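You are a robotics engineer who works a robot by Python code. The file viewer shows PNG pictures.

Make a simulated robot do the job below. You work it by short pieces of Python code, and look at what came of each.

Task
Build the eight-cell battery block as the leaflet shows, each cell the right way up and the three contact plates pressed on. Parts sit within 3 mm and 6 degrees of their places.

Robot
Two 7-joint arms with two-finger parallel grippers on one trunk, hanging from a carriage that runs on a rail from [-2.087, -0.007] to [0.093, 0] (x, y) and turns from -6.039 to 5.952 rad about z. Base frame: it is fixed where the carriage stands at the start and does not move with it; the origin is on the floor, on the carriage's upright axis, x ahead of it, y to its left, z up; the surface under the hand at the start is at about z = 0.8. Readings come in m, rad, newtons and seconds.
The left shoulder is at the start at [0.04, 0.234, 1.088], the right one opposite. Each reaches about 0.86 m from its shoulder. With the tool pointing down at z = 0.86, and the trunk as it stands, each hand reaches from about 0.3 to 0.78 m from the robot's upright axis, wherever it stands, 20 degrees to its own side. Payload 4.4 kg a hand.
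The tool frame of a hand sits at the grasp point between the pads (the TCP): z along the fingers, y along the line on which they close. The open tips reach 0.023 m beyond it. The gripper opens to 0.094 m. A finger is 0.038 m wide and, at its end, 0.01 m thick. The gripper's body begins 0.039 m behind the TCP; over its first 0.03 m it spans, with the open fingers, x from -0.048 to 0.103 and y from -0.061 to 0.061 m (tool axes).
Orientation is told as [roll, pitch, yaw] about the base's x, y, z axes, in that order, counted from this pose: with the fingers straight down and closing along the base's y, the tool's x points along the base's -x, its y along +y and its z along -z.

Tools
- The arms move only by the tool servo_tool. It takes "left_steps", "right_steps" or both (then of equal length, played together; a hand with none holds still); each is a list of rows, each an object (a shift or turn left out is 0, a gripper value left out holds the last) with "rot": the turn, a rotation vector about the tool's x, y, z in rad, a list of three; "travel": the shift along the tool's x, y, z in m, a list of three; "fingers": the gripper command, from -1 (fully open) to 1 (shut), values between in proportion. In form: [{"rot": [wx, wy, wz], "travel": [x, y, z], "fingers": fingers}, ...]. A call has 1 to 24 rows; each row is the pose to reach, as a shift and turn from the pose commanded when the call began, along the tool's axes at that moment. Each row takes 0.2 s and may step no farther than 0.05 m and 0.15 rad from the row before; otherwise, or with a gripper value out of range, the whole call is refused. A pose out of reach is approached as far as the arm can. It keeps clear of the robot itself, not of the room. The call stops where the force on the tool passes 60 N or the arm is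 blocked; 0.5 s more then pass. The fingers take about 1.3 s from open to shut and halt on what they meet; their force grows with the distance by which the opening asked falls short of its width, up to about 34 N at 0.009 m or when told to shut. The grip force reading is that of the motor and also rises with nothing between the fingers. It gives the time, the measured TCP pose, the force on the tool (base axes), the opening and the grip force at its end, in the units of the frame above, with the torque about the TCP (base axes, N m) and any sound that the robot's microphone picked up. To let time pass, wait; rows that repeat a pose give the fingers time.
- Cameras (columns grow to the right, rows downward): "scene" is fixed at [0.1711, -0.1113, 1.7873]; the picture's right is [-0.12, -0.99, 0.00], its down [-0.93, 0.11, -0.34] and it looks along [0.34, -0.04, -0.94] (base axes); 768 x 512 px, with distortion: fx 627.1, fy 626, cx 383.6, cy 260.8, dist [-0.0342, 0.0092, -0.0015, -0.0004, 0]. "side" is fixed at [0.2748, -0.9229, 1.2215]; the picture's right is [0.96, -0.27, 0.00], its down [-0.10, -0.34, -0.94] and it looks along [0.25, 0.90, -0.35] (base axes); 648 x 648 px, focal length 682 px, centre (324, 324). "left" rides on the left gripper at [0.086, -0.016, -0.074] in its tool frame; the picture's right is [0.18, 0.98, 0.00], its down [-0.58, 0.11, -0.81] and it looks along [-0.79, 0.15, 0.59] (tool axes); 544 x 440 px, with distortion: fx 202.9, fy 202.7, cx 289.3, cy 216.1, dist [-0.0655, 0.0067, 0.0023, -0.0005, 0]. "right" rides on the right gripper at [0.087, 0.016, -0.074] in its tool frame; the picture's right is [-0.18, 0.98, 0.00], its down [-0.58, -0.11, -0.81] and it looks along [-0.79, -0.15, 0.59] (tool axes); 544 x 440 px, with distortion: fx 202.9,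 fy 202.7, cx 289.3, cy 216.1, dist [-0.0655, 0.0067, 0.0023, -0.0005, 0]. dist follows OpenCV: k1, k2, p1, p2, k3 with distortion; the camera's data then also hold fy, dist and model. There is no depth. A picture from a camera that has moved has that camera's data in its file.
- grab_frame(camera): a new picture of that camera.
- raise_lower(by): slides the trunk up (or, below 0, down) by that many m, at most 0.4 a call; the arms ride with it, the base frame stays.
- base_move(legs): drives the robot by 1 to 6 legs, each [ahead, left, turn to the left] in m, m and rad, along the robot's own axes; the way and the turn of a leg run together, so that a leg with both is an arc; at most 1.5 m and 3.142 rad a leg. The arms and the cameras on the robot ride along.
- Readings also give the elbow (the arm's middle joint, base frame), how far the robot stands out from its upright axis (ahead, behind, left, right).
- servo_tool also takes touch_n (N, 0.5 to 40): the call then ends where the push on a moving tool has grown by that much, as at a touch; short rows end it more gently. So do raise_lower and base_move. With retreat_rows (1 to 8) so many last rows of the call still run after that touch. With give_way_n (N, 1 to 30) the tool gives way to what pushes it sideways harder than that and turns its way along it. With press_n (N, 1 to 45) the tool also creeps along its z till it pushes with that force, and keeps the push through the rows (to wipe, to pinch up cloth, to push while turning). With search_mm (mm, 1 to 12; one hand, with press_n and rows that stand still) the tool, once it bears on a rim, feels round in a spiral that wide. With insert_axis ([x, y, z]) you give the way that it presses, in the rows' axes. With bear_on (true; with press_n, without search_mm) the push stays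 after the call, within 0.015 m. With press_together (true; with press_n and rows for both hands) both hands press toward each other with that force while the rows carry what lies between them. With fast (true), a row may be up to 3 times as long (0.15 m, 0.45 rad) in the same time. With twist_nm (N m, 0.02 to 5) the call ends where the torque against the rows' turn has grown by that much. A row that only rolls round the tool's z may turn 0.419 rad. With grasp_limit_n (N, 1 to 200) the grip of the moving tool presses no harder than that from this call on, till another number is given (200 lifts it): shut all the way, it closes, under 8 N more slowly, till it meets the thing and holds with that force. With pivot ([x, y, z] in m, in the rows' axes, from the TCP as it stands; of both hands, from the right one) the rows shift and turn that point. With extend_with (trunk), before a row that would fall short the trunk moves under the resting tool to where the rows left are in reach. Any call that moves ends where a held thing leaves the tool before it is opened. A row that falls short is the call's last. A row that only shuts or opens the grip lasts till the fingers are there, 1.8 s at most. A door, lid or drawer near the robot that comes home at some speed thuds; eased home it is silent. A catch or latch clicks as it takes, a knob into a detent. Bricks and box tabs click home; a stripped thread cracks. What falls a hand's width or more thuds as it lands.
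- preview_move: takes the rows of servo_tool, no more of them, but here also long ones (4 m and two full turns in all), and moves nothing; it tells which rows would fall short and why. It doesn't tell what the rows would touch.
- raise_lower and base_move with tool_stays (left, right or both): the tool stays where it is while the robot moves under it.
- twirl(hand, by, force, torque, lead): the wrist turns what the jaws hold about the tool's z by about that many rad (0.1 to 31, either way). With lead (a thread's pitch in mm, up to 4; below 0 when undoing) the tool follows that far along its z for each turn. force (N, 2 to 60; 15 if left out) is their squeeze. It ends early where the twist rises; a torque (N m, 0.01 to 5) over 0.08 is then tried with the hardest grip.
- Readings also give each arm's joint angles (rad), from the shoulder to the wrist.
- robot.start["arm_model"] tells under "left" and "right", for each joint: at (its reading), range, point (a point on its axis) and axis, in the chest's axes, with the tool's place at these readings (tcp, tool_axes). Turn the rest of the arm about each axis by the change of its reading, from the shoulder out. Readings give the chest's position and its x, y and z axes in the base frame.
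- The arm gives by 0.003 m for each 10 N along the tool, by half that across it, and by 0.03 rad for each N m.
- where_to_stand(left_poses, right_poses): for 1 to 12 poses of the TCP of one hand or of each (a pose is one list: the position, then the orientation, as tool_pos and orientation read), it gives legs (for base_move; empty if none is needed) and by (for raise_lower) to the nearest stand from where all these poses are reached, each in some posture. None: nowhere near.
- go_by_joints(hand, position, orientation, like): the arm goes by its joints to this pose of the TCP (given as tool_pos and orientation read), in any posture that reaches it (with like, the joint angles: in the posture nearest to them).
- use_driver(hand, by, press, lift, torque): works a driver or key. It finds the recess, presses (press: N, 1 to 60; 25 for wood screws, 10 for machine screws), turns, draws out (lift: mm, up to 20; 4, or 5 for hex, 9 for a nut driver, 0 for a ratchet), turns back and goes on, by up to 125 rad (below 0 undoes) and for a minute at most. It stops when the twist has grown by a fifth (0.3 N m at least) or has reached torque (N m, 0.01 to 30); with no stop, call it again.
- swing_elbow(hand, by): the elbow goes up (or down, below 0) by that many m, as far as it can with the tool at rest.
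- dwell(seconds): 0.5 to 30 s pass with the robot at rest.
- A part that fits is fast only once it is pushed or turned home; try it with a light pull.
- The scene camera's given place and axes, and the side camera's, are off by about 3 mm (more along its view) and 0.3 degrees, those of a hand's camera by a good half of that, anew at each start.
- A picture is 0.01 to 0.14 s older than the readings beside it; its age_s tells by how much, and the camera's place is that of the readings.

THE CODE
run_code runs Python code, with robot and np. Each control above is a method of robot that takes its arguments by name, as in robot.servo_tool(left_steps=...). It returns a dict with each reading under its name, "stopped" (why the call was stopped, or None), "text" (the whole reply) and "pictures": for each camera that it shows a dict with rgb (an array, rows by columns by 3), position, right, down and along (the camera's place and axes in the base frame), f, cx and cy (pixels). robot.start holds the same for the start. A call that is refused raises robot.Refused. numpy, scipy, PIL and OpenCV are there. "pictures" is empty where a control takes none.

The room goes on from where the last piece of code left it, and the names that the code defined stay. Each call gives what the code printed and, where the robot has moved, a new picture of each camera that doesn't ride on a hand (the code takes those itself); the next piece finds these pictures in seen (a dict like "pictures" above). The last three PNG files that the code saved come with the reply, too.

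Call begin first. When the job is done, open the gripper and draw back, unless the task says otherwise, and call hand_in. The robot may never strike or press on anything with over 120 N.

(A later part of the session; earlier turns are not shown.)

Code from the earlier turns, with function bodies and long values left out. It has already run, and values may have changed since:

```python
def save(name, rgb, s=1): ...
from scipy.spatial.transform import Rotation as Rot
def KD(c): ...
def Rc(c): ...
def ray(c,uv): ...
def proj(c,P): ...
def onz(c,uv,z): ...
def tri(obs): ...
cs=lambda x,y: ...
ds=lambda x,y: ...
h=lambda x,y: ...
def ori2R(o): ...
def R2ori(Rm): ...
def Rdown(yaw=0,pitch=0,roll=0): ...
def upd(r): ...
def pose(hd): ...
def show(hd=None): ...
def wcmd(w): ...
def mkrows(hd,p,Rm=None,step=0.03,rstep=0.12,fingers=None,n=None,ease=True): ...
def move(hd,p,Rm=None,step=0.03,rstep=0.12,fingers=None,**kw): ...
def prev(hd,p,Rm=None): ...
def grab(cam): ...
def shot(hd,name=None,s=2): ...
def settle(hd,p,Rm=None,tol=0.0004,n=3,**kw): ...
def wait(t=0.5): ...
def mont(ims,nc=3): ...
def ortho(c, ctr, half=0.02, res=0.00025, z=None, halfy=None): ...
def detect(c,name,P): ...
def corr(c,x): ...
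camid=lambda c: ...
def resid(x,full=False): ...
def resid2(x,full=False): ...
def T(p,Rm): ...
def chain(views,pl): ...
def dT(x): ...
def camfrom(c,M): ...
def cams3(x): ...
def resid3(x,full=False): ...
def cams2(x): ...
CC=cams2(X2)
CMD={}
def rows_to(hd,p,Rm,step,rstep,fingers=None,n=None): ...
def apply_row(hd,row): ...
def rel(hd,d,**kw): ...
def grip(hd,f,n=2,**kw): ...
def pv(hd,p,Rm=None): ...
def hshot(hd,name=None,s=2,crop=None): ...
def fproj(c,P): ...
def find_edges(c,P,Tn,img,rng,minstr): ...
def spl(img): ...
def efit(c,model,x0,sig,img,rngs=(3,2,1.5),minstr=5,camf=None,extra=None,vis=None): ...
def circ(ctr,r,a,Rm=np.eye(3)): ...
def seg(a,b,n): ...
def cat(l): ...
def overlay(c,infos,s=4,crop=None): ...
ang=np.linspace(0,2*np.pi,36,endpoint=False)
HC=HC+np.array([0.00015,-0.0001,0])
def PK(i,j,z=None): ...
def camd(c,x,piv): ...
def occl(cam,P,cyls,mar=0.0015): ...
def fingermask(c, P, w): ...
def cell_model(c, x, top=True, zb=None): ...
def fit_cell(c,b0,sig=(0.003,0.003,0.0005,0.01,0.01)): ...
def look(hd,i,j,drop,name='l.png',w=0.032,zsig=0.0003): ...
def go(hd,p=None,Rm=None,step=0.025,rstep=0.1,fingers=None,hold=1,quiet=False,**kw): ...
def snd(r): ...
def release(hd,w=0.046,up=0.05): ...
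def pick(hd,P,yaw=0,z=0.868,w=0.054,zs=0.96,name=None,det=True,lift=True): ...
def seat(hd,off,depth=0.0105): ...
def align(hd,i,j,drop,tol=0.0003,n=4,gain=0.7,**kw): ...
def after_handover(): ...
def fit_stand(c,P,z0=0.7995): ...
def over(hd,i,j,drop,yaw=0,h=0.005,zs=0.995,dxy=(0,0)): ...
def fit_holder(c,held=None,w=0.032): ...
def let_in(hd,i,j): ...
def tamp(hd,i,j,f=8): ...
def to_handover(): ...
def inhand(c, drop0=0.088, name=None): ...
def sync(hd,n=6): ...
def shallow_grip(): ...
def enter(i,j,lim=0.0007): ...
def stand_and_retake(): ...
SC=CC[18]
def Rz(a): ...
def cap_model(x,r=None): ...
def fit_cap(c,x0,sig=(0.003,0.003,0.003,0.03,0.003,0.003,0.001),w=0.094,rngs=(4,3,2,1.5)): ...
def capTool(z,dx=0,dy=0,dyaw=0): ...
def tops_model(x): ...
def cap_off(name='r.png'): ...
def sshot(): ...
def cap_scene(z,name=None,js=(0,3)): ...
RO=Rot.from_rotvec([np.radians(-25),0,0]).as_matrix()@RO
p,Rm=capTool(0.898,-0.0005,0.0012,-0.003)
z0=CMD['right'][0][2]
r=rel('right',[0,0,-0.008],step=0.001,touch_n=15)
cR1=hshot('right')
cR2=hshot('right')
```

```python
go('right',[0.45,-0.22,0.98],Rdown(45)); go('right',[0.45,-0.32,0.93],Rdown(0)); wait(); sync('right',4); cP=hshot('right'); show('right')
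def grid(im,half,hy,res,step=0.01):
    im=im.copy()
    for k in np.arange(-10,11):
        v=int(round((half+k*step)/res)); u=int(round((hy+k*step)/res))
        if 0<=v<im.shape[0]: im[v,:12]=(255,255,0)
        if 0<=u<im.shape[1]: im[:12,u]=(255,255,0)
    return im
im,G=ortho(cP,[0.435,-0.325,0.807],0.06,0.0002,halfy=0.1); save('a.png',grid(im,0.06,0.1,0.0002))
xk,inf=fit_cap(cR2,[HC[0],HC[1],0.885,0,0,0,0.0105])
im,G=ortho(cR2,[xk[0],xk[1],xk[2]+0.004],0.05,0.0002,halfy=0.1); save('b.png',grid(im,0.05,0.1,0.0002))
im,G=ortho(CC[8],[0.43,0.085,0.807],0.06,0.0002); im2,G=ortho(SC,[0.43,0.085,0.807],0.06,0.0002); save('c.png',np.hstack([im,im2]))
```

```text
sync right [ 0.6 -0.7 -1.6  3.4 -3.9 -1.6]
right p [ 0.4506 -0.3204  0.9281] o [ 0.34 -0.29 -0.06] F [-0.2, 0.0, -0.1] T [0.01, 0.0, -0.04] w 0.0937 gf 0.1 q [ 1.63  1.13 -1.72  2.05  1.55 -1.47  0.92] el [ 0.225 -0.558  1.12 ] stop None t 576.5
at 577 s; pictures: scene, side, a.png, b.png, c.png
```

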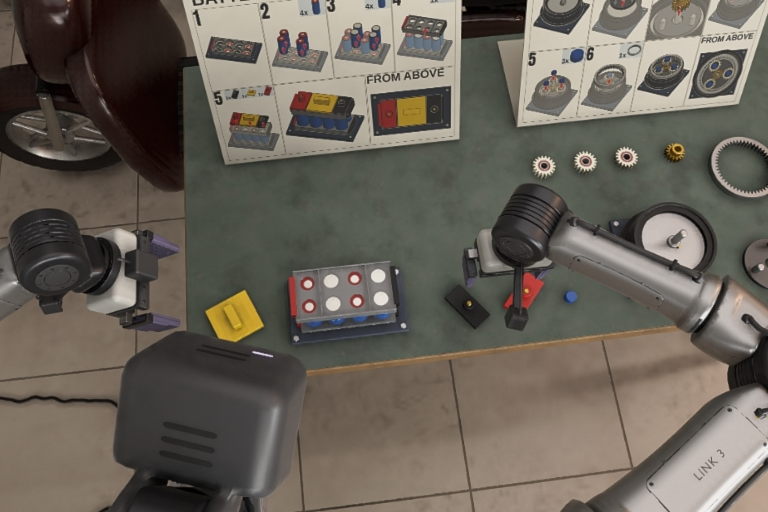

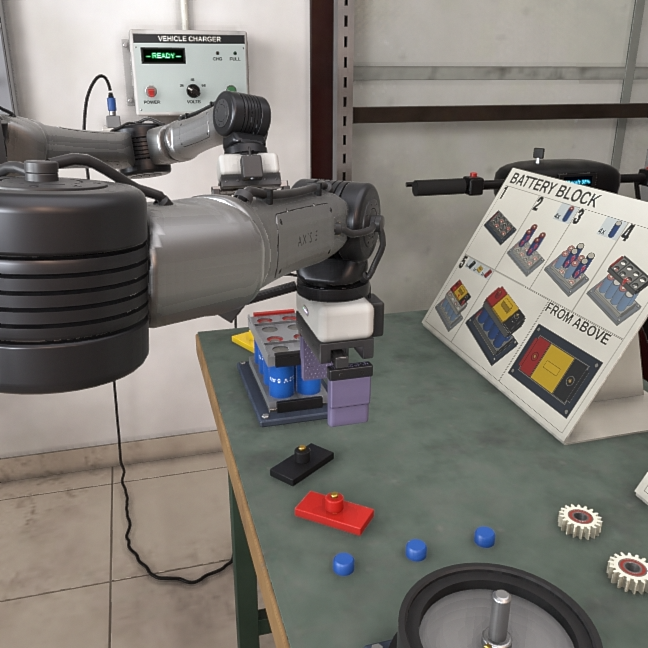

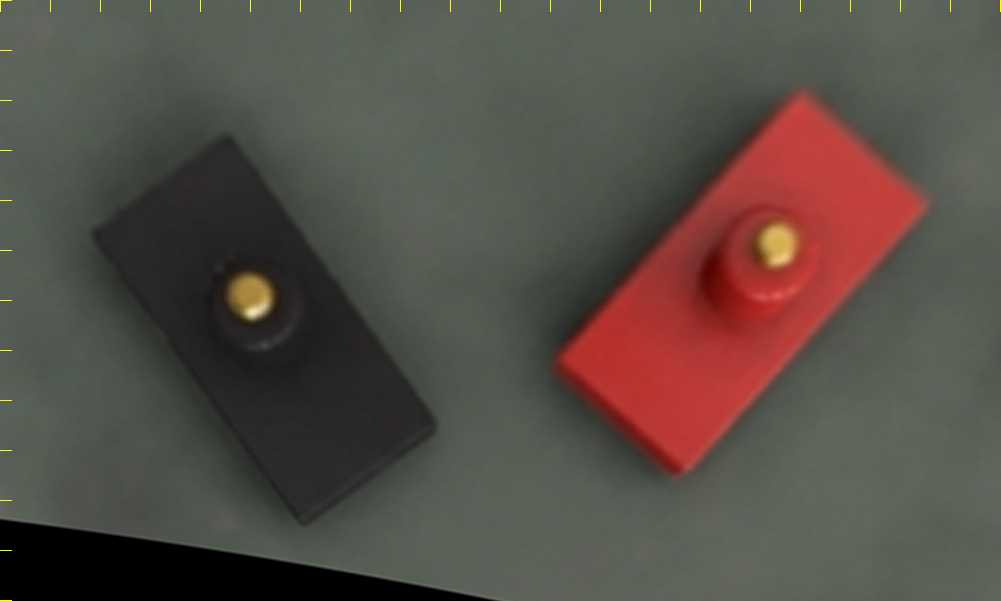

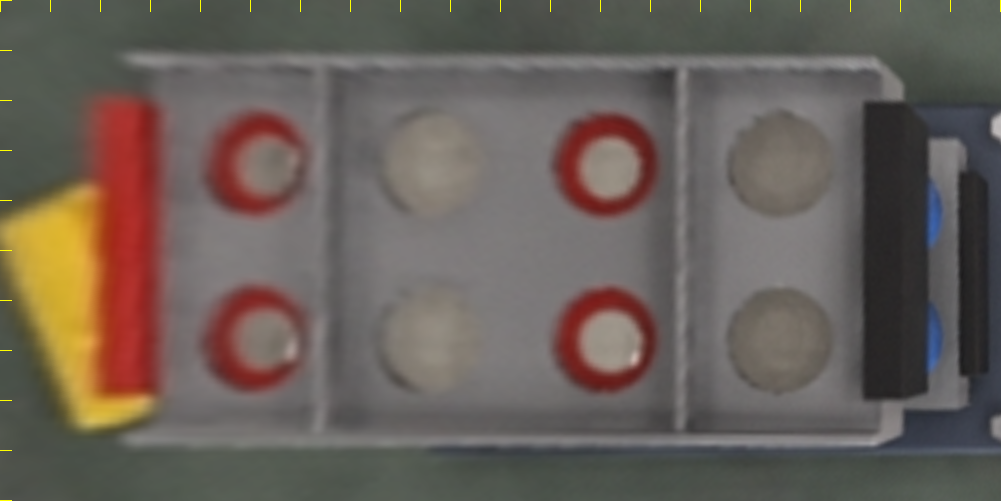

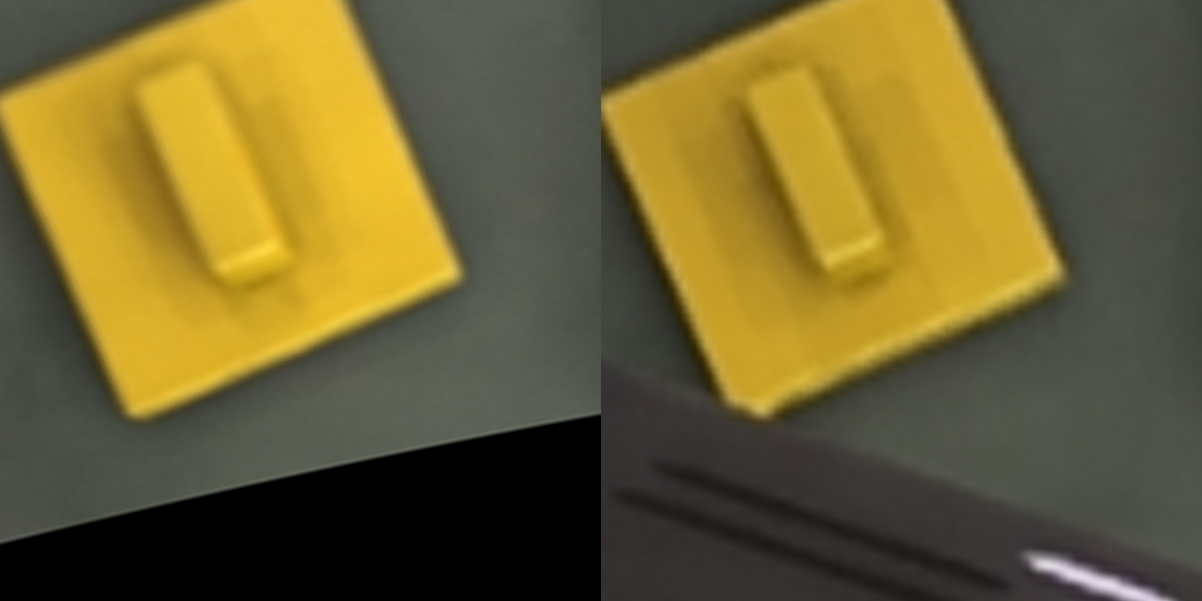

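```python
def box_model(c,x,hd,th,n=16):
    # x: centre of the underside (3), yaw, tilt x, tilt y ; hd: half sizes
    Rm=Rz(x[3])@Rot.from_rotvec([x[4],x[5],0]).as_matrix(); C=np.array(x[:3]); l=[]
    o=(c['position']-C)@Rm
    for ax in(0,1):
        for sg in(-1,1):
            z=0.0003 if sg*o[ax]>hd[ax] else th-0.0003
            a=np.zeros(3);b=np.zeros(3); a[ax]=b[ax]=sg*(hd[ax]-0.0001); a[2]=b[2]=z
            a[1-ax]=-hd[1-ax]+0.003; b[1-ax]=hd[1-ax]-0.003
            l.append(seg(C+Rm@a,C+Rm@b,n))
    return cat(l)
def fit_plate(c,x0,hd,th,w,sig=(0.003,0.003,0.0005,0.04,0.002,0.002),free=False,rngs=(5,3,2,1.5),post=0.0095):
    x0=np.array(x0,float)
    def vis(cam,P): return fingermask(c,P,w)&occl(cam,P,[(x0[:3],x0[2]+th,x0[2]+th+0.016,post)])
    if free: return efit(c,lambda x:box_model(c,x,x[6:8],x[8]),np.r_[x0,hd,th],list(sig)+[0.002,0.002,0.001],spl(c['rgb']),rngs=rngs,vis=vis)
    return efit(c,lambda x:box_model(c,x,hd,th),x0,sig,spl(c['rgb']),rngs=rngs,vis=vis)
ZTAB=0.7997
xb,inf=fit_plate(cP,[0.4294,-0.278,ZTAB,np.radians(36),0,0],(0.0355,0.0168),0.007,0.094,free=True); print(xb,np.degrees(xb[3]),inf['rms'])
xr,inf=fit_plate(cP,[0.4386,-0.3734,ZTAB,np.radians(-42.5),0,0],(0.0355,0.0168),0.007,0.094,free=True); print(xr,np.degrees(xr[3]),inf['rms'])
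go('right',[xb[0],xb[1],0.92],Rdown(np.degrees(xb[3])),fingers=wcmd(0.04)); go('right',[xb[0],xb[1],0.858],step=0.015,touch_n=4); wait(); show('right')
c=hshot('right'); xb2,inf=fit_plate(c,xb[:6],(0.0355,0.0168),0.007,0.04,free=True); print(xb2,np.degrees(xb2[3]),inf['rms'],inf['n'])
save('r.png',overlay(c,[inf],4,(20,260,160,400)))
```

```text
[ 0.4295 -0.2776  0.7997  0.6258 -0.0002 -0.0001  0.0362  0.0174  0.0071] 35.857915267616626 0.10135550624519218
[ 0.4399 -0.3747  0.7997 -0.7343 -0.0003 -0.      0.0352  0.0175  0.0071] -42.07253616473849 0.056105146300171174
right p [ 0.4272 -0.2783  0.8581] o [-0.06  0.06 35.92] F [-0.3, 1.0, 0.2] T [0.01, 0.04, 0.02] w 0.0401 gf 0.1 q [ 1.48  1.05 -1.75  2.11  1.4  -1.38  0.45] el [ 0.253 -0.544  1.088] stop None t 581.7
[ 0.4302 -0.2764  0.7998  0.6239 -0.0002 -0.      0.0363  0.0172  0.0072] 35.74413781719357 0.09906531150356301 64
at 582 s; pictures: scene, side, r.png
```

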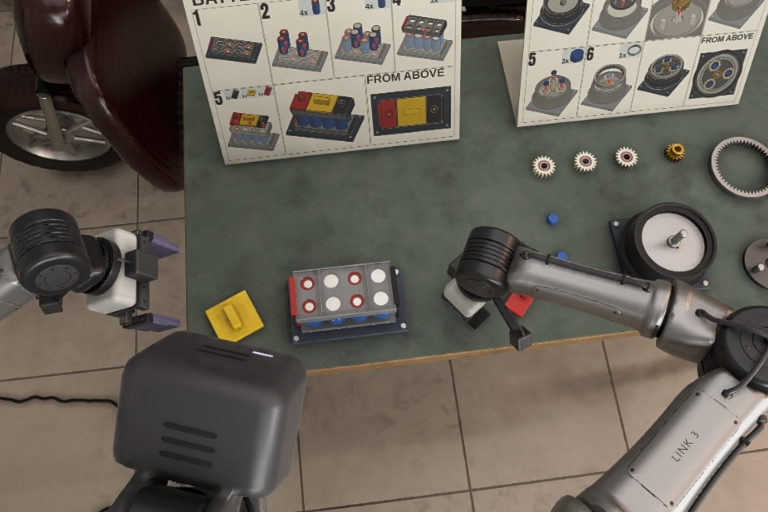

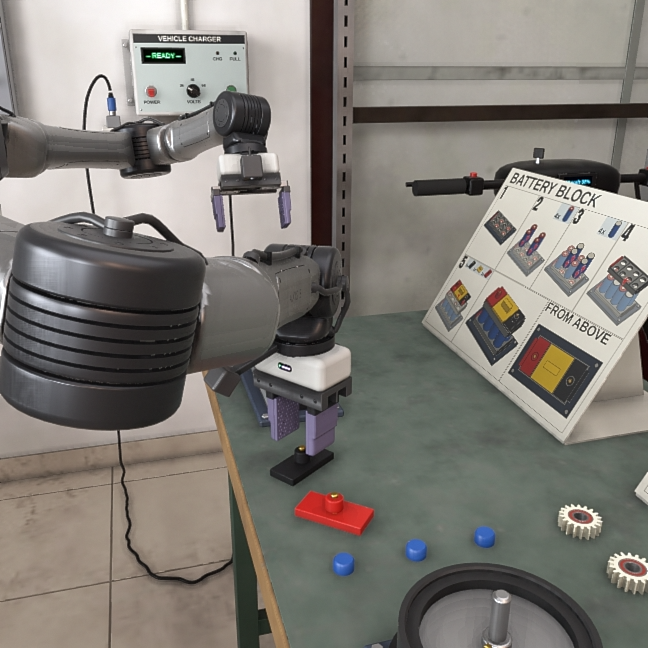

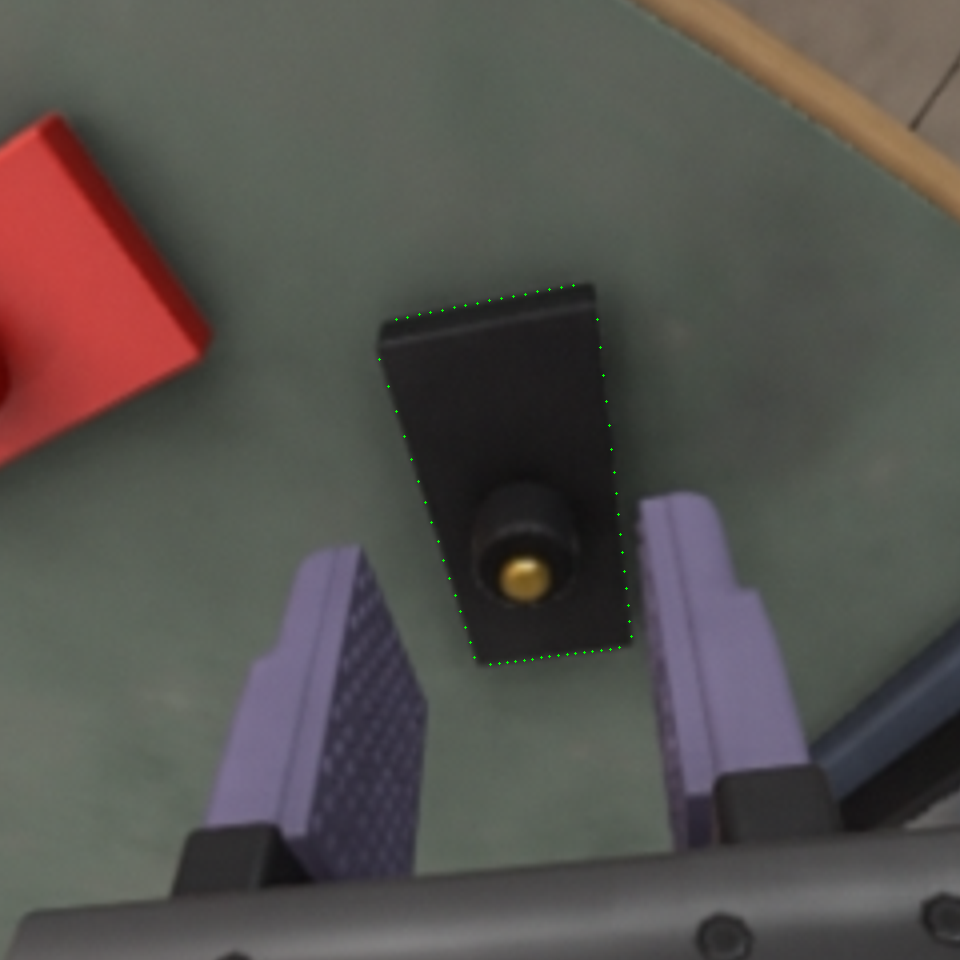

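```python
HDP=(0.0362,0.0172); THP=0.0072
def grip_plate(hd,xp,hdims,wopen,wpre,yawoff=0):
    Rg=Rdown(np.degrees(xp[3])+yawoff)
    go(hd,[xp[0],xp[1],0.852],Rg,fingers=wcmd(wopen),hold=3)
    r=go(hd,[xp[0],xp[1],0.838],step=0.004,touch_n=3); assert not r['stopped']
    r=go(hd,[xp[0],xp[1],0.826],step=0.001,touch_n=3); show(hd); assert r['stopped']
    zc=CMD[hd][0][2]
    rel(hd,[0,0,0.0007]); grip(hd,wcmd(wpre),2); grip(hd,1,2); show(hd)
    rel(hd,[0,0,0.02],step=0.004); wait(); show(hd)
    return zc
zc=grip_plate('right',xb2,HDP,0.027,0.022)
c=hshot('right'); p=CMD['right'][0]
xh,inf=fit_plate(c,[p[0],p[1],ZTAB+0.02,xb2[3],0,0],HDP,THP,0.018,sig=(0.003,0.003,0.001,0.04,0.02,0.02)); print(np.round((xh-np.r_[p,xb2[3],0,0])*1000,1),inf['rms'],inf['n'])
save('r.png',overlay(c,[inf],4,(20,260,160,400)))
```

```text
STOPPED: stopped in row 9 (right hand): the force on the tool changed by as much as was asked; the 
right p [ 0.4294 -0.277   0.832 ] o [ 0.   -0.11 35.92] F [-0.7, -0.5, 0.5] T [-0.02, 0.03, -0.01] w 0.0269 gf 0.1 q [ 1.42  1.03 -1.76  2.08  1.35 -1.34  0.46] el [ 0.253 -0.538  1.08 ] stop stopped in row 9 (right hand): the force on the tool changed by as much as was asked; the commanded pose now lies on the row's line, as far along as the tool got t 586.1
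right p [ 0.4294 -0.2768  0.8322] o [ 0.    0.   36.04] F [0.3, 0.5, 0.7] T [-0.03, 0.02, 0.03] w 0.0164 gf 34.0 q [ 1.43  1.03 -1.76  2.08  1.35 -1.34  0.46] el [ 0.253 -0.538  1.08 ] stop None t 588.8
right p [ 0.4298 -0.2762  0.8521] o [ 0.11  0.   35.98] F [-0.2, 0.0, 0.3] T [-0.01, 0.02, 0.0] w 0.0164 gf 33.9 q [ 1.46  1.04 -1.74  2.1   1.38 -1.38  0.45] el [ 0.251 -0.541  1.083] stop None t 590.8
[ -1.2  -1.  -32.6  -2.7   4.2  -3.3] 0.07296954230542317 31
at 591 s; pictures: scene, side, r.png
```

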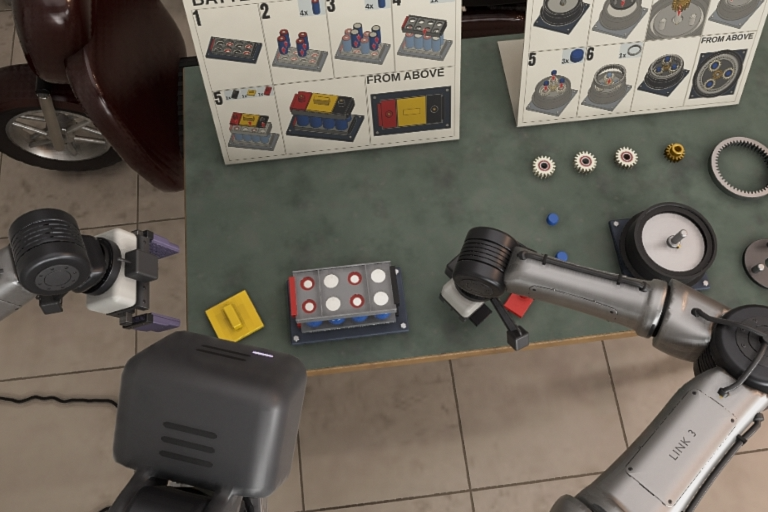

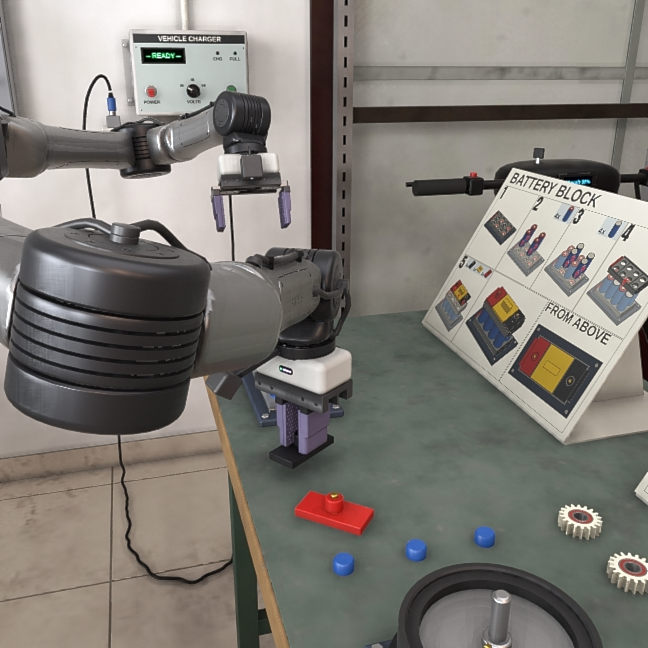

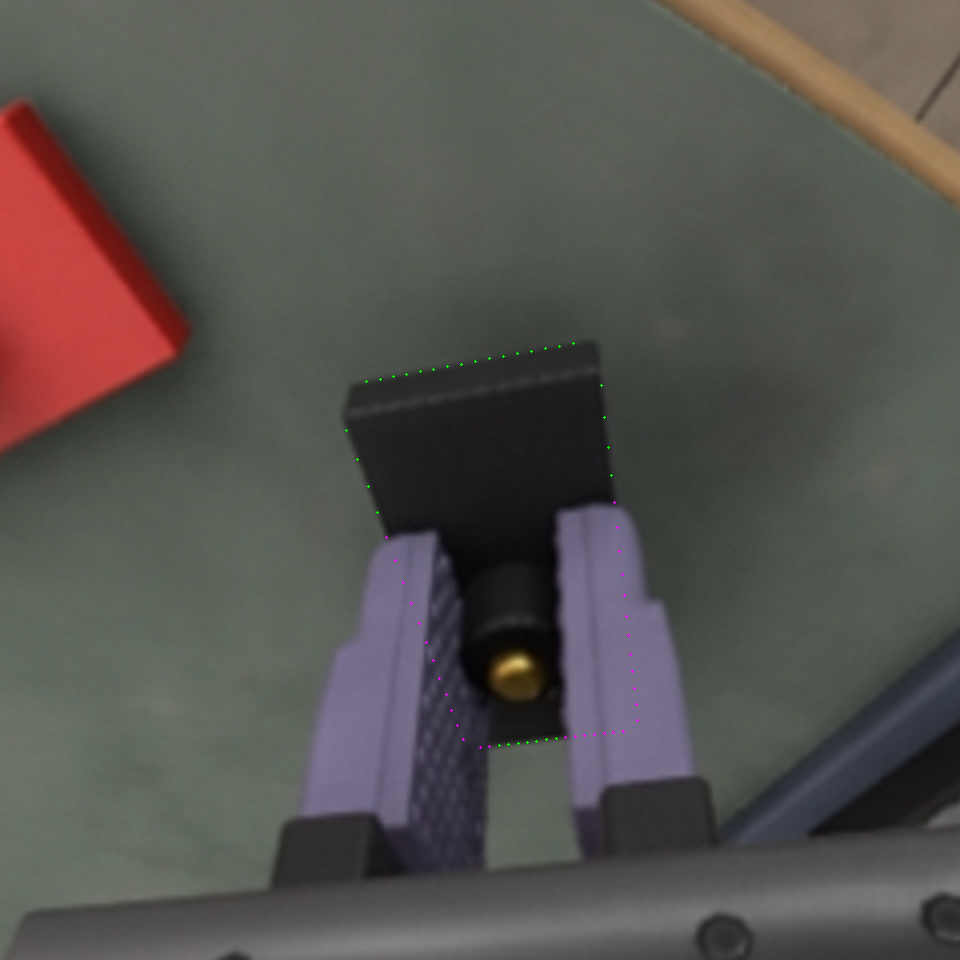

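```python
def XT(x): return T(x[:3],Rz(x[3])@Rot.from_rotvec([x[4],x[5],0]).as_matrix())
def TX(M):
    yaw=np.arctan2(M[1,0],M[0,0]); rv=Rot.from_matrix(Rz(-yaw)@M[:3,:3]).as_rotvec(); return np.r_[M[:3,3],yaw,rv[:2]]
PH=np.linalg.inv(T(*CMD['right']))@XT(np.r_[xh[:4],0,0])
ZC=0.8852; BAY={'black':-0.054,'yellow':0.0,'red':0.054}
CAPX=np.array([HC[0]-0.0003,HC[1]+0.0003,ZC,-0.002,0,0,0.0106])
PLACED=[]
def boxocc(cam,P,M,hd,z0,z1,mar=0.0012):
    o=(cam['position']-M[:3,3])@M[:3,:3]; Q=(P-M[:3,3])@M[:3,:3]; ok=np.ones(len(P),bool)
    for z in np.linspace(z0,z1,6):
        s=(z-Q[:,2])/(o[2]-Q[:,2]); G=Q[:,:2]+s[:,None]*(o[:2]-Q[:,:2])
        ok&=~((abs(G[:,0])<hd[0]+mar)&(abs(G[:,1])<hd[1]+mar)&(s>-0.01))
    return ok
def plate_tool(col,z,dx=0,dy=0,dyaw=0,capx=None):
    capx=CAPX if capx is None else capx
    M=T(np.array([capx[0]+dx,capx[1]+dy,z])+Rz(capx[3])@[0,BAY[col],0],Rz(capx[3]+dyaw))@np.linalg.inv(PH); return M[:3,3],M[:3,:3]
def plate_off(hd,col,hdims,w,name='r.png',post=0.0095):
    c=hshot(hd); Mp=c['cmd']@PH
    def vis(cam,P):
        ok=fingermask(c,P,w)&boxocc(cam,P,Mp,hdims,0,0.008)
        for k,hh in PLACED: ok&=boxocc(cam,P,T([CAPX[0],CAPX[1]+BAY[k],ZC],np.eye(3)),hh,0,0.009)&occl(cam,P,[(np.array([CAPX[0],CAPX[1]+BAY[k],0]),ZC,ZC+0.026,0.01 if k!='yellow' else 0.021)])
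        return ok
    xk,inf=efit(c,cap_model,CAPX,(0.002,0.002,0.0008,0.01,0.003,0.003,0.0002),spl(c['rgb']),rngs=(4,3,2,1.5),vis=vis,minstr=6)
    xp,inf2=fit_plate(c,TX(Mp),hdims,THP,w,sig=(0.001,0.001,0.0003,0.02,0.004,0.004),rngs=(2,1.5),post=post)
    bay=xk[:3]+Rz(xk[3])@[0,BAY[col],0]; d=xp[:3]-bay; dyaw=xp[3]-xk[3]
    print('cap',np.round((xk-CAPX)*1000,1),'rms %.2f n %d'%(inf['rms'],inf['n']),'| in hand change',np.round((xp-TX(Mp))*1000,1),'rms %.2f'%inf2['rms'])
    print('plate - bay',np.round(d*1000,2),'yaw mrad %.1f'%(dyaw*1000))
    if name: save(name,overlay(c,[inf,inf2],3,(0,260,110,470)))
    return d,dyaw,c
go('right',[*CMD['right'][0][:2],0.96],step=0.02)
p,Rm=plate_tool('black',0.927); go('right',p,Rm,step=0.02); wait()
d,dyaw,c=plate_off('right','black',HDP,0.0165,'a.png')
p,Rm=plate_tool('black',ZC+0.008); go('right',p,Rm,step=0.007,touch_n=3); wait(); show('right')
d,dyaw,c=plate_off('right','black',HDP,0.0165)
```

```text
cap [ 1.3 -0.  -1.  -5.   0.4  4.4  0.1] rms 0.25 n 221 | in hand change [-0.  -0.1  0.  -4.   0.2 -2.1] rms 0.07
plate - bay [-1.04 -0.04 42.88] yaw mrad 1.0
right p [ 0.4546 -0.1378  0.9255] o [ 0.11 -0.17  0.34] F [-0.6, 0.3, -0.8] T [0.0, 0.05, 0.02] w 0.0164 gf 34.0 q [ 1.53  0.69 -1.6   2.03  1.52 -1.53  1.34] el [ 0.346 -0.446  1.101] stop None t 597.4
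cap [ 1.4 -0.  -0.2 -5.3 -1.8  2.4  0.2] rms 0.17 n 194 | in hand change [-0.2 -0.   0.3  4.1 -0.7 -0.3] rms 0.12
plate - bay [-1.34  0.01  8.45] yaw mrad 9.4
at 597 s; pictures: scene, side, a.png, r.png
```

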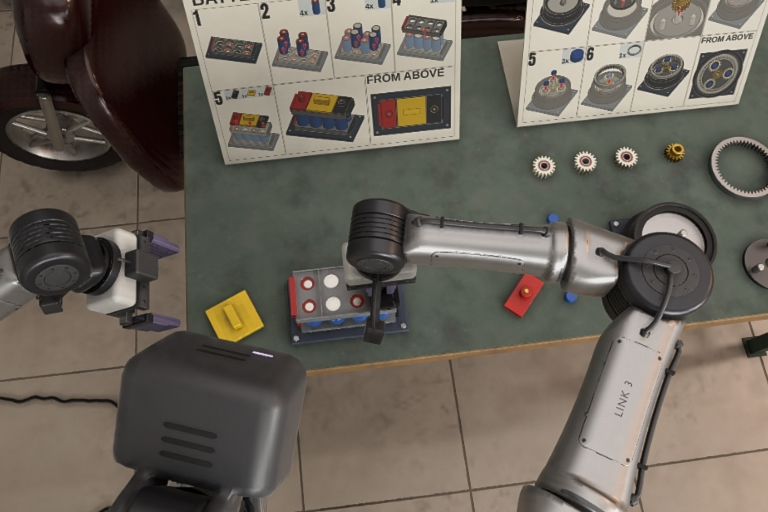

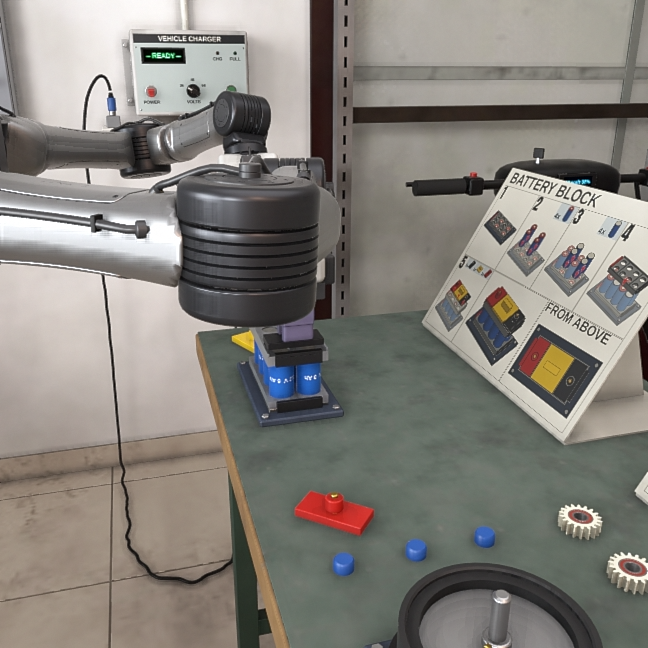

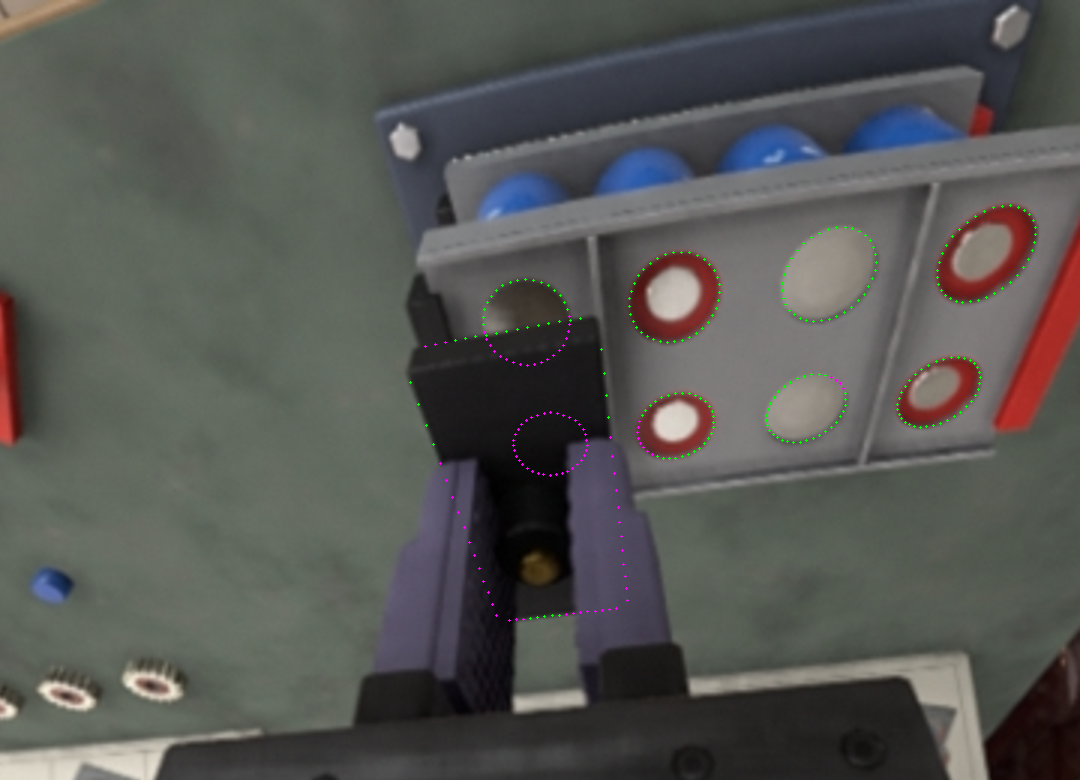

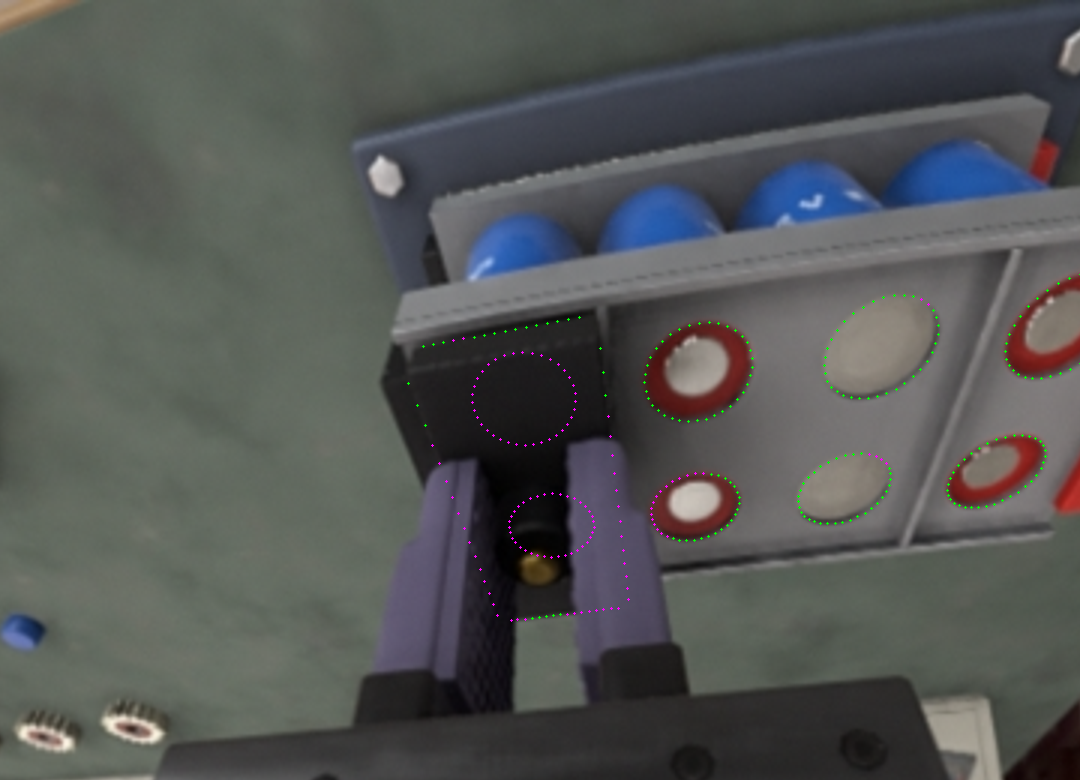

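```python
p,Rm=plate_tool('black',ZC+0.007,0.0012,0,-0.005); go('right',p,Rm); wait()
d,dyaw,c=plate_off('right','black',HDP,0.0165,None)
z0=CMD['right'][0][2]
r=rel('right',[0,0,-0.011],step=0.001,touch_n=4); show('right'); snd(r); print('down',(z0-CMD['right'][0][2])*1000)
d,dyaw,c=plate_off('right','black',HDP,0.0165,None)
save('r.png',c['rgb'][60:240,200:380],5)
save('a.png',grab('side')['rgb'][300:430,230:360],7)
```

```text
cap [ 1.4  0.1 -0.  -1.3 -1.5  2.7  0.2] rms 0.16 n 193 | in hand change [-0.3 -0.   0.3  6.9 -0.9 -0.6] rms 0.19
plate - bay [-0.45 -0.09  7.33] yaw mrad 3.2
STOPPED: stopped in row 6 (right hand): the force on the tool changed by as much as was asked; the 
right p [ 0.4558 -0.1365  0.9225] o [ 0.17 -0.06 -0.29] F [0.6, 0.2, 0.3] T [0.0, 0.03, 0.0] w 0.0164 gf 33.9 q [ 1.53  0.68 -1.6   2.02  1.51 -1.53  1.34] el [ 0.35  -0.445  1.101] stop stopped in row 6 (right hand): the force on the tool changed by as much as was asked; the commanded pose now lies on the row's line, as far along as the tool got t 600.1
down 2.310188217438336
cap [ 1.2 -0.9 -0.2 -1.9 -2.7  1.9  0.2] rms 0.16 n 192 | in hand change [-1.2  0.2  0.4  5.1 -0.9 -4.6] rms 0.08
plate - bay [-1.11  1.13  5.33] yaw mrad 1.9
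at 600 s; pictures: scene, side, r.png, a.png
```

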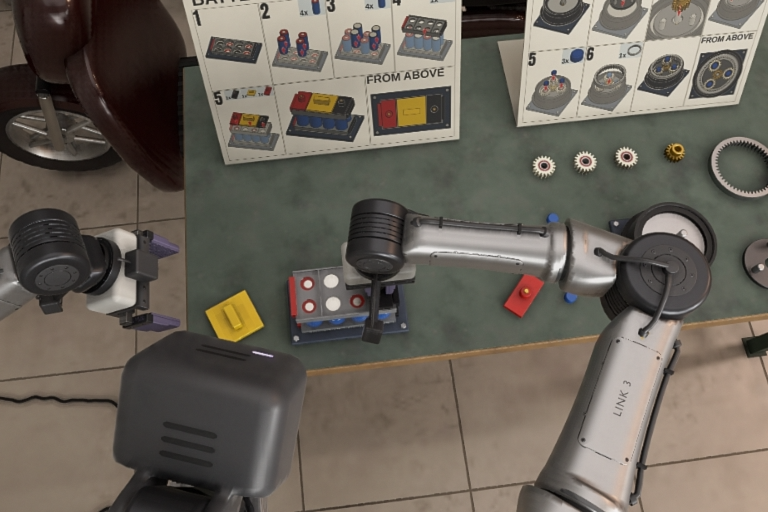

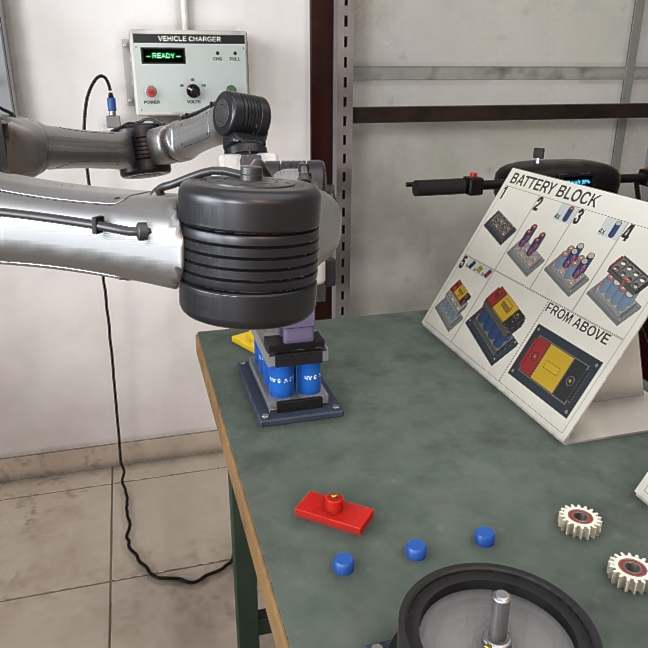

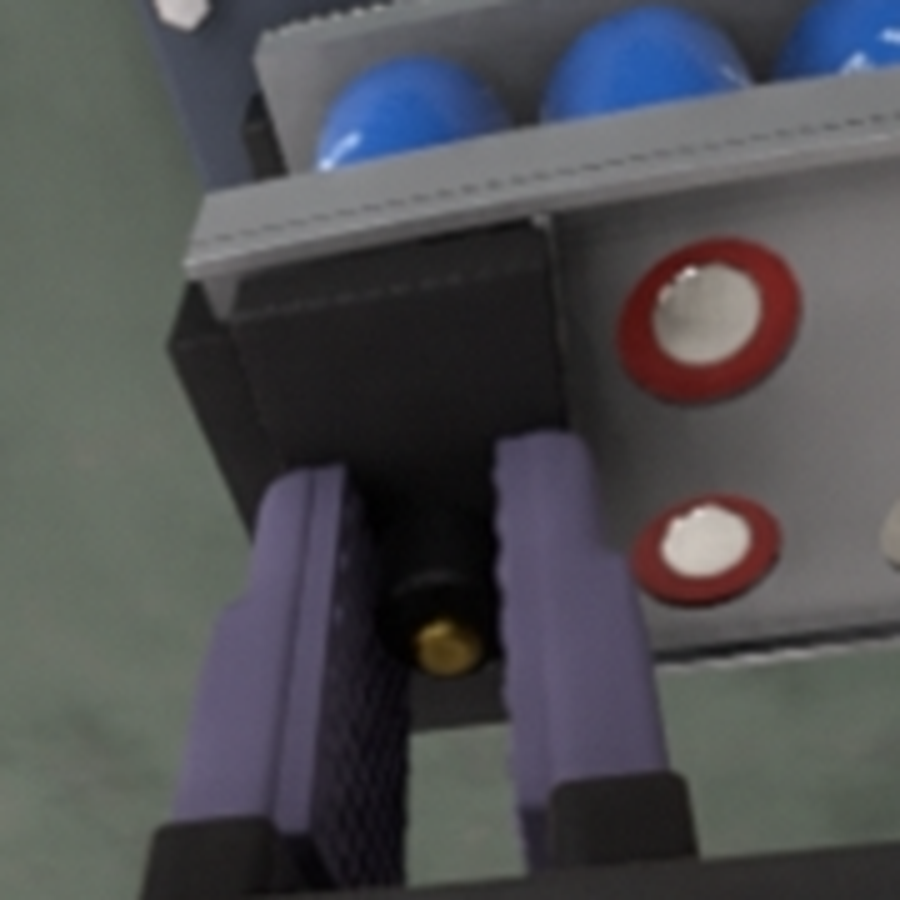

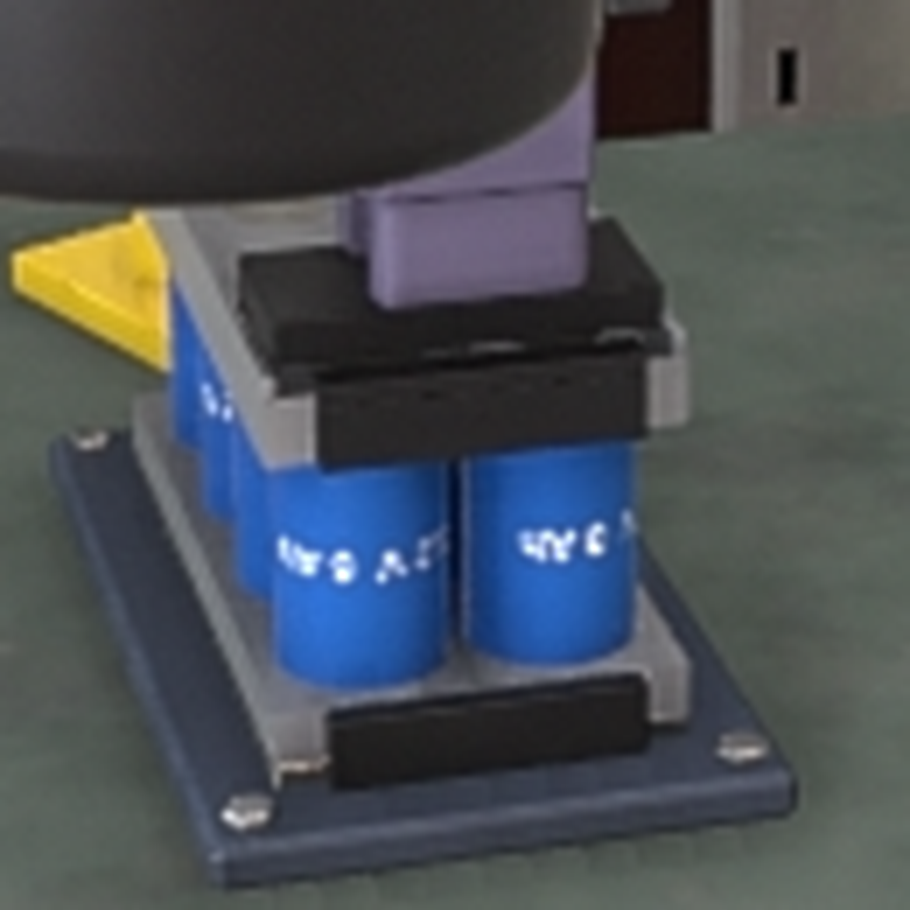

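```python
rel('right',[0,0,0.001]); rel('right',[0.0003,-0.0008,0]); wait()
d,dyaw,c=plate_off('right','black',HDP,0.0165,None)
z0=CMD['right'][0][2]
r=rel('right',[0,0,-0.009],step=0.0007,touch_n=4); show('right'); snd(r); print('down',(z0-CMD['right'][0][2])*1000)
d,dyaw,c=plate_off('right','black',HDP,0.0165,None)
save('r.png',c['rgb'][60:240,200:380],5)
save('a.png',grab('side')['rgb'][300:430,230:360],7)
```

```text
cap [ 0.8 -0.4  0.1 -1.4 -1.3  2.   0.2] rms 0.18 n 196 | in hand change [-0.3  0.1  0.3  8.  -0.9 -0.2] rms 0.13
plate - bay [ 0.45 -0.37  5.85] yaw mrad 4.4
STOPPED: stopped in row 11 (right hand): the force on the tool changed by as much as was asked; the
right p [ 0.4564 -0.1393  0.9188] o [ 0.17 -0.06 -0.23] F [0.3, 1.0, 0.2] T [0.0, 0.03, 0.0] w 0.0164 gf 34.4 q [ 1.52  0.69 -1.61  2.02  1.5  -1.52  1.34] el [ 0.348 -0.447  1.096] stop stopped in row 11 (right hand): the force on the tool changed by as much as was asked; the commanded pose now lies on the row's line, as far along as the tool got t 604.2
SOUND heard: snap
down 4.7000000000000375
cap [ 1.2 -0.1 -0.   1.  -0.8  0.9  0.2] rms 0.18 n 196 | in hand change [ 0.5  0.1 -0.1  5.2 -0.4  4.4] rms 0.09
plate - bay [ 0.71 -0.53  0.95] yaw mrad -0.7
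at 604 s; pictures: scene, side, r.png, a.png
```

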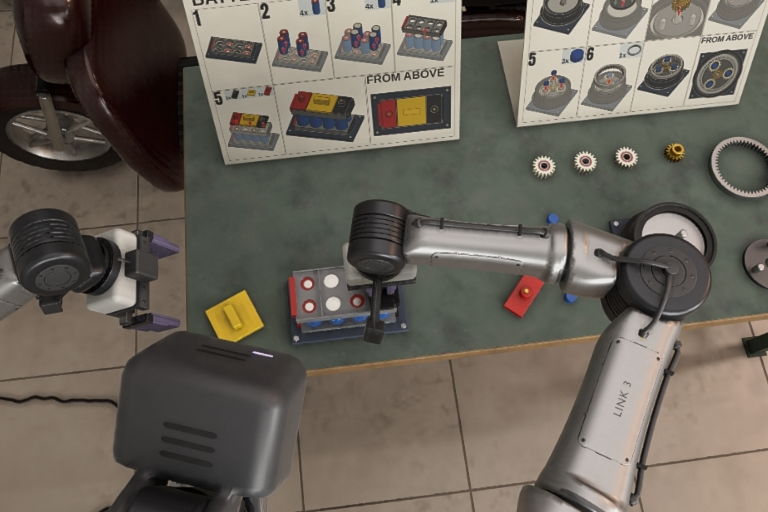

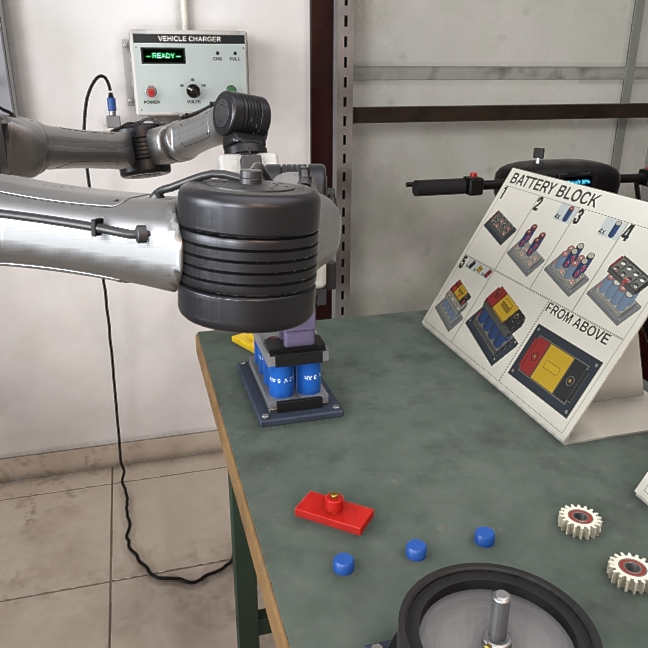

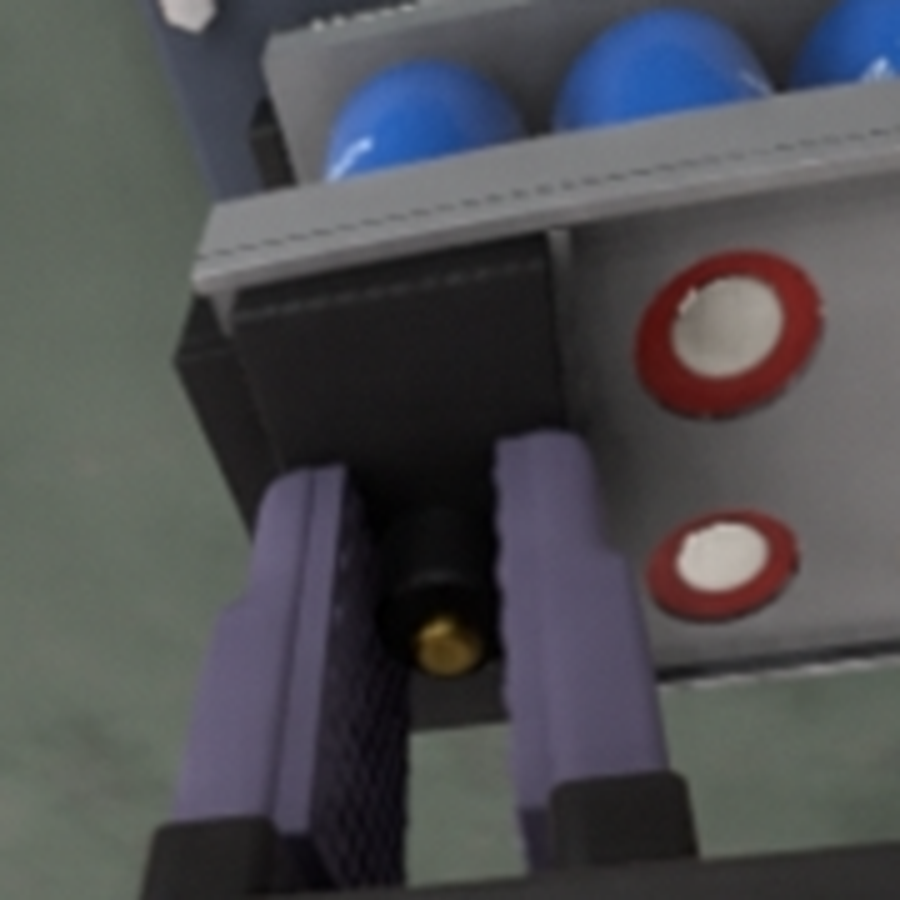

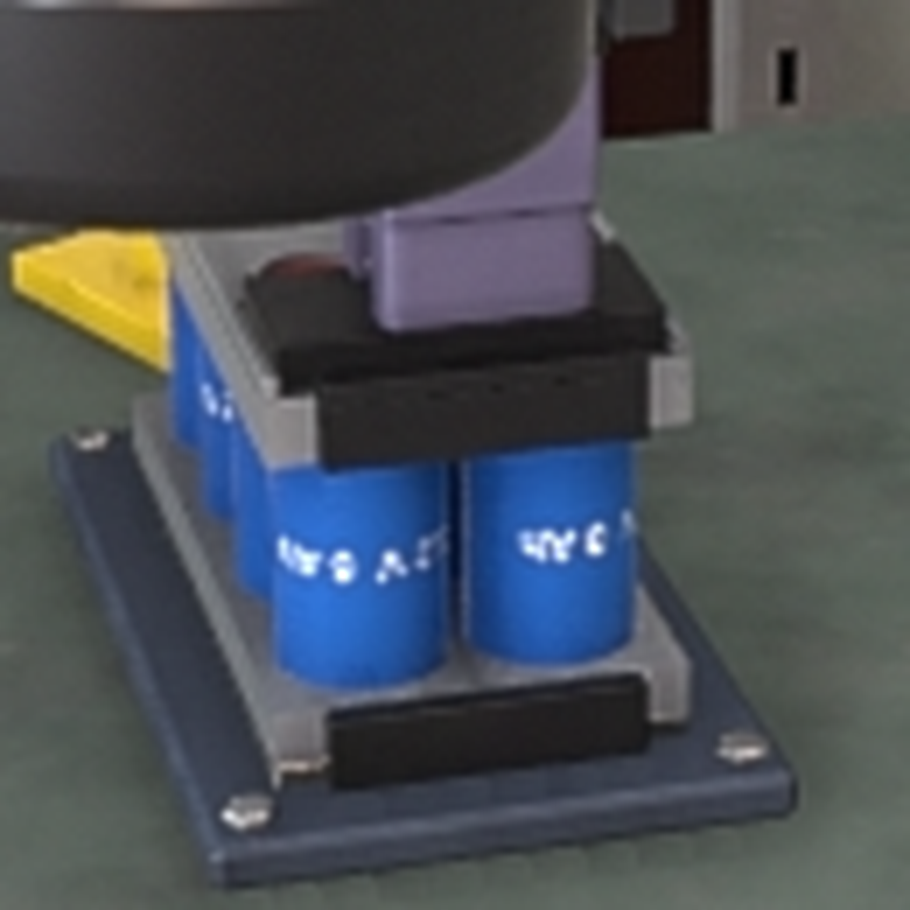

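```python
z0=CMD['right'][0][2]
r=rel('right',[0,0,-0.010],step=0.001,touch_n=20); show('right'); snd(r); print('down',(z0-CMD['right'][0][2])*1000)
d,dyaw,c=plate_off('right','black',HDP,0.0165,None)
r=grip('right',wcmd(0.026),2); snd(r); r=rel('right',[0,0,0.025],step=0.005); snd(r); grip('right',wcmd(0.06),2); wait()
PLACED.append(('black',HDP))
c=hshot('right','r.png',3,(0,260,110,470))
go('right',[0.45,-0.16,0.98]); go('right',[0.45,-0.36,0.98],Rdown(0))
go('left',[0.455,0.13,0.99],Rdown(-30),fingers=wcmd(0.04)); go('left',[0.453,0.099,0.93],Rdown(23)); wait(); sync('left',3); show('left')
cY=hshot('left')
xy,inf=fit_plate(cY,[0.453,0.099,ZTAB,np.radians(23),0,0],(0.035,0.0362),0.0072,0.04,free=True,post=0.001); print(xy,np.degrees(xy[3]),inf['rms'],inf['n'])
save('l.png',overlay(cY,[inf],4,(0,240,170,410)))
```

```text
STOPPED: stopped in row 10 (right hand): the force on the tool changed by as much as was asked; the
right p [ 0.4554 -0.137   0.9192] o [ 0.17 -0.06 -0.23] F [0.0, -1.1, 0.2] T [-0.04, 0.04, 0.06] w 0.0164 gf 34.6 q [ 1.52  0.68 -1.6   2.02  1.5  -1.53  1.34] el [ 0.349 -0.446  1.096] stop stopped in row 10 (right hand): the force on the tool changed by as much as was asked; the commanded pose now lies on the row's line, as far along as the tool got t 606.7
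down 0.0
cap [ 1.2 -0.1 -0.   0.9 -0.9  1.4  0.2] rms 0.17 n 198 | in hand change [ 0.5 -0.1 -0.   5.7 -0.4  4.3] rms 0.08
plate - bay [ 0.73 -0.83  0.97] yaw mrad -0.2
sync left [ 1.4 -1.8  0.1 -2.6 -3.4  4.7]
left p [0.4547 0.0963 0.9301] o [-0.17 -0.11 23.26] F [-0.6, -0.3, -0.1] T [0.03, -0.03, 0.03] w 0.0409 gf 0.1 q [ 1.39  0.57 -1.41  1.99  1.46 -1.69  1.8 ] el [0.368 0.411 1.056] stop None t 619.4
[ 0.4527  0.0994  0.7997  0.4105 -0.0003  0.0001  0.035   0.0364  0.0072] 23.52196654717911 0.06776810177485035 64
at 619 s; pictures: scene, side, r.png, l.png
```

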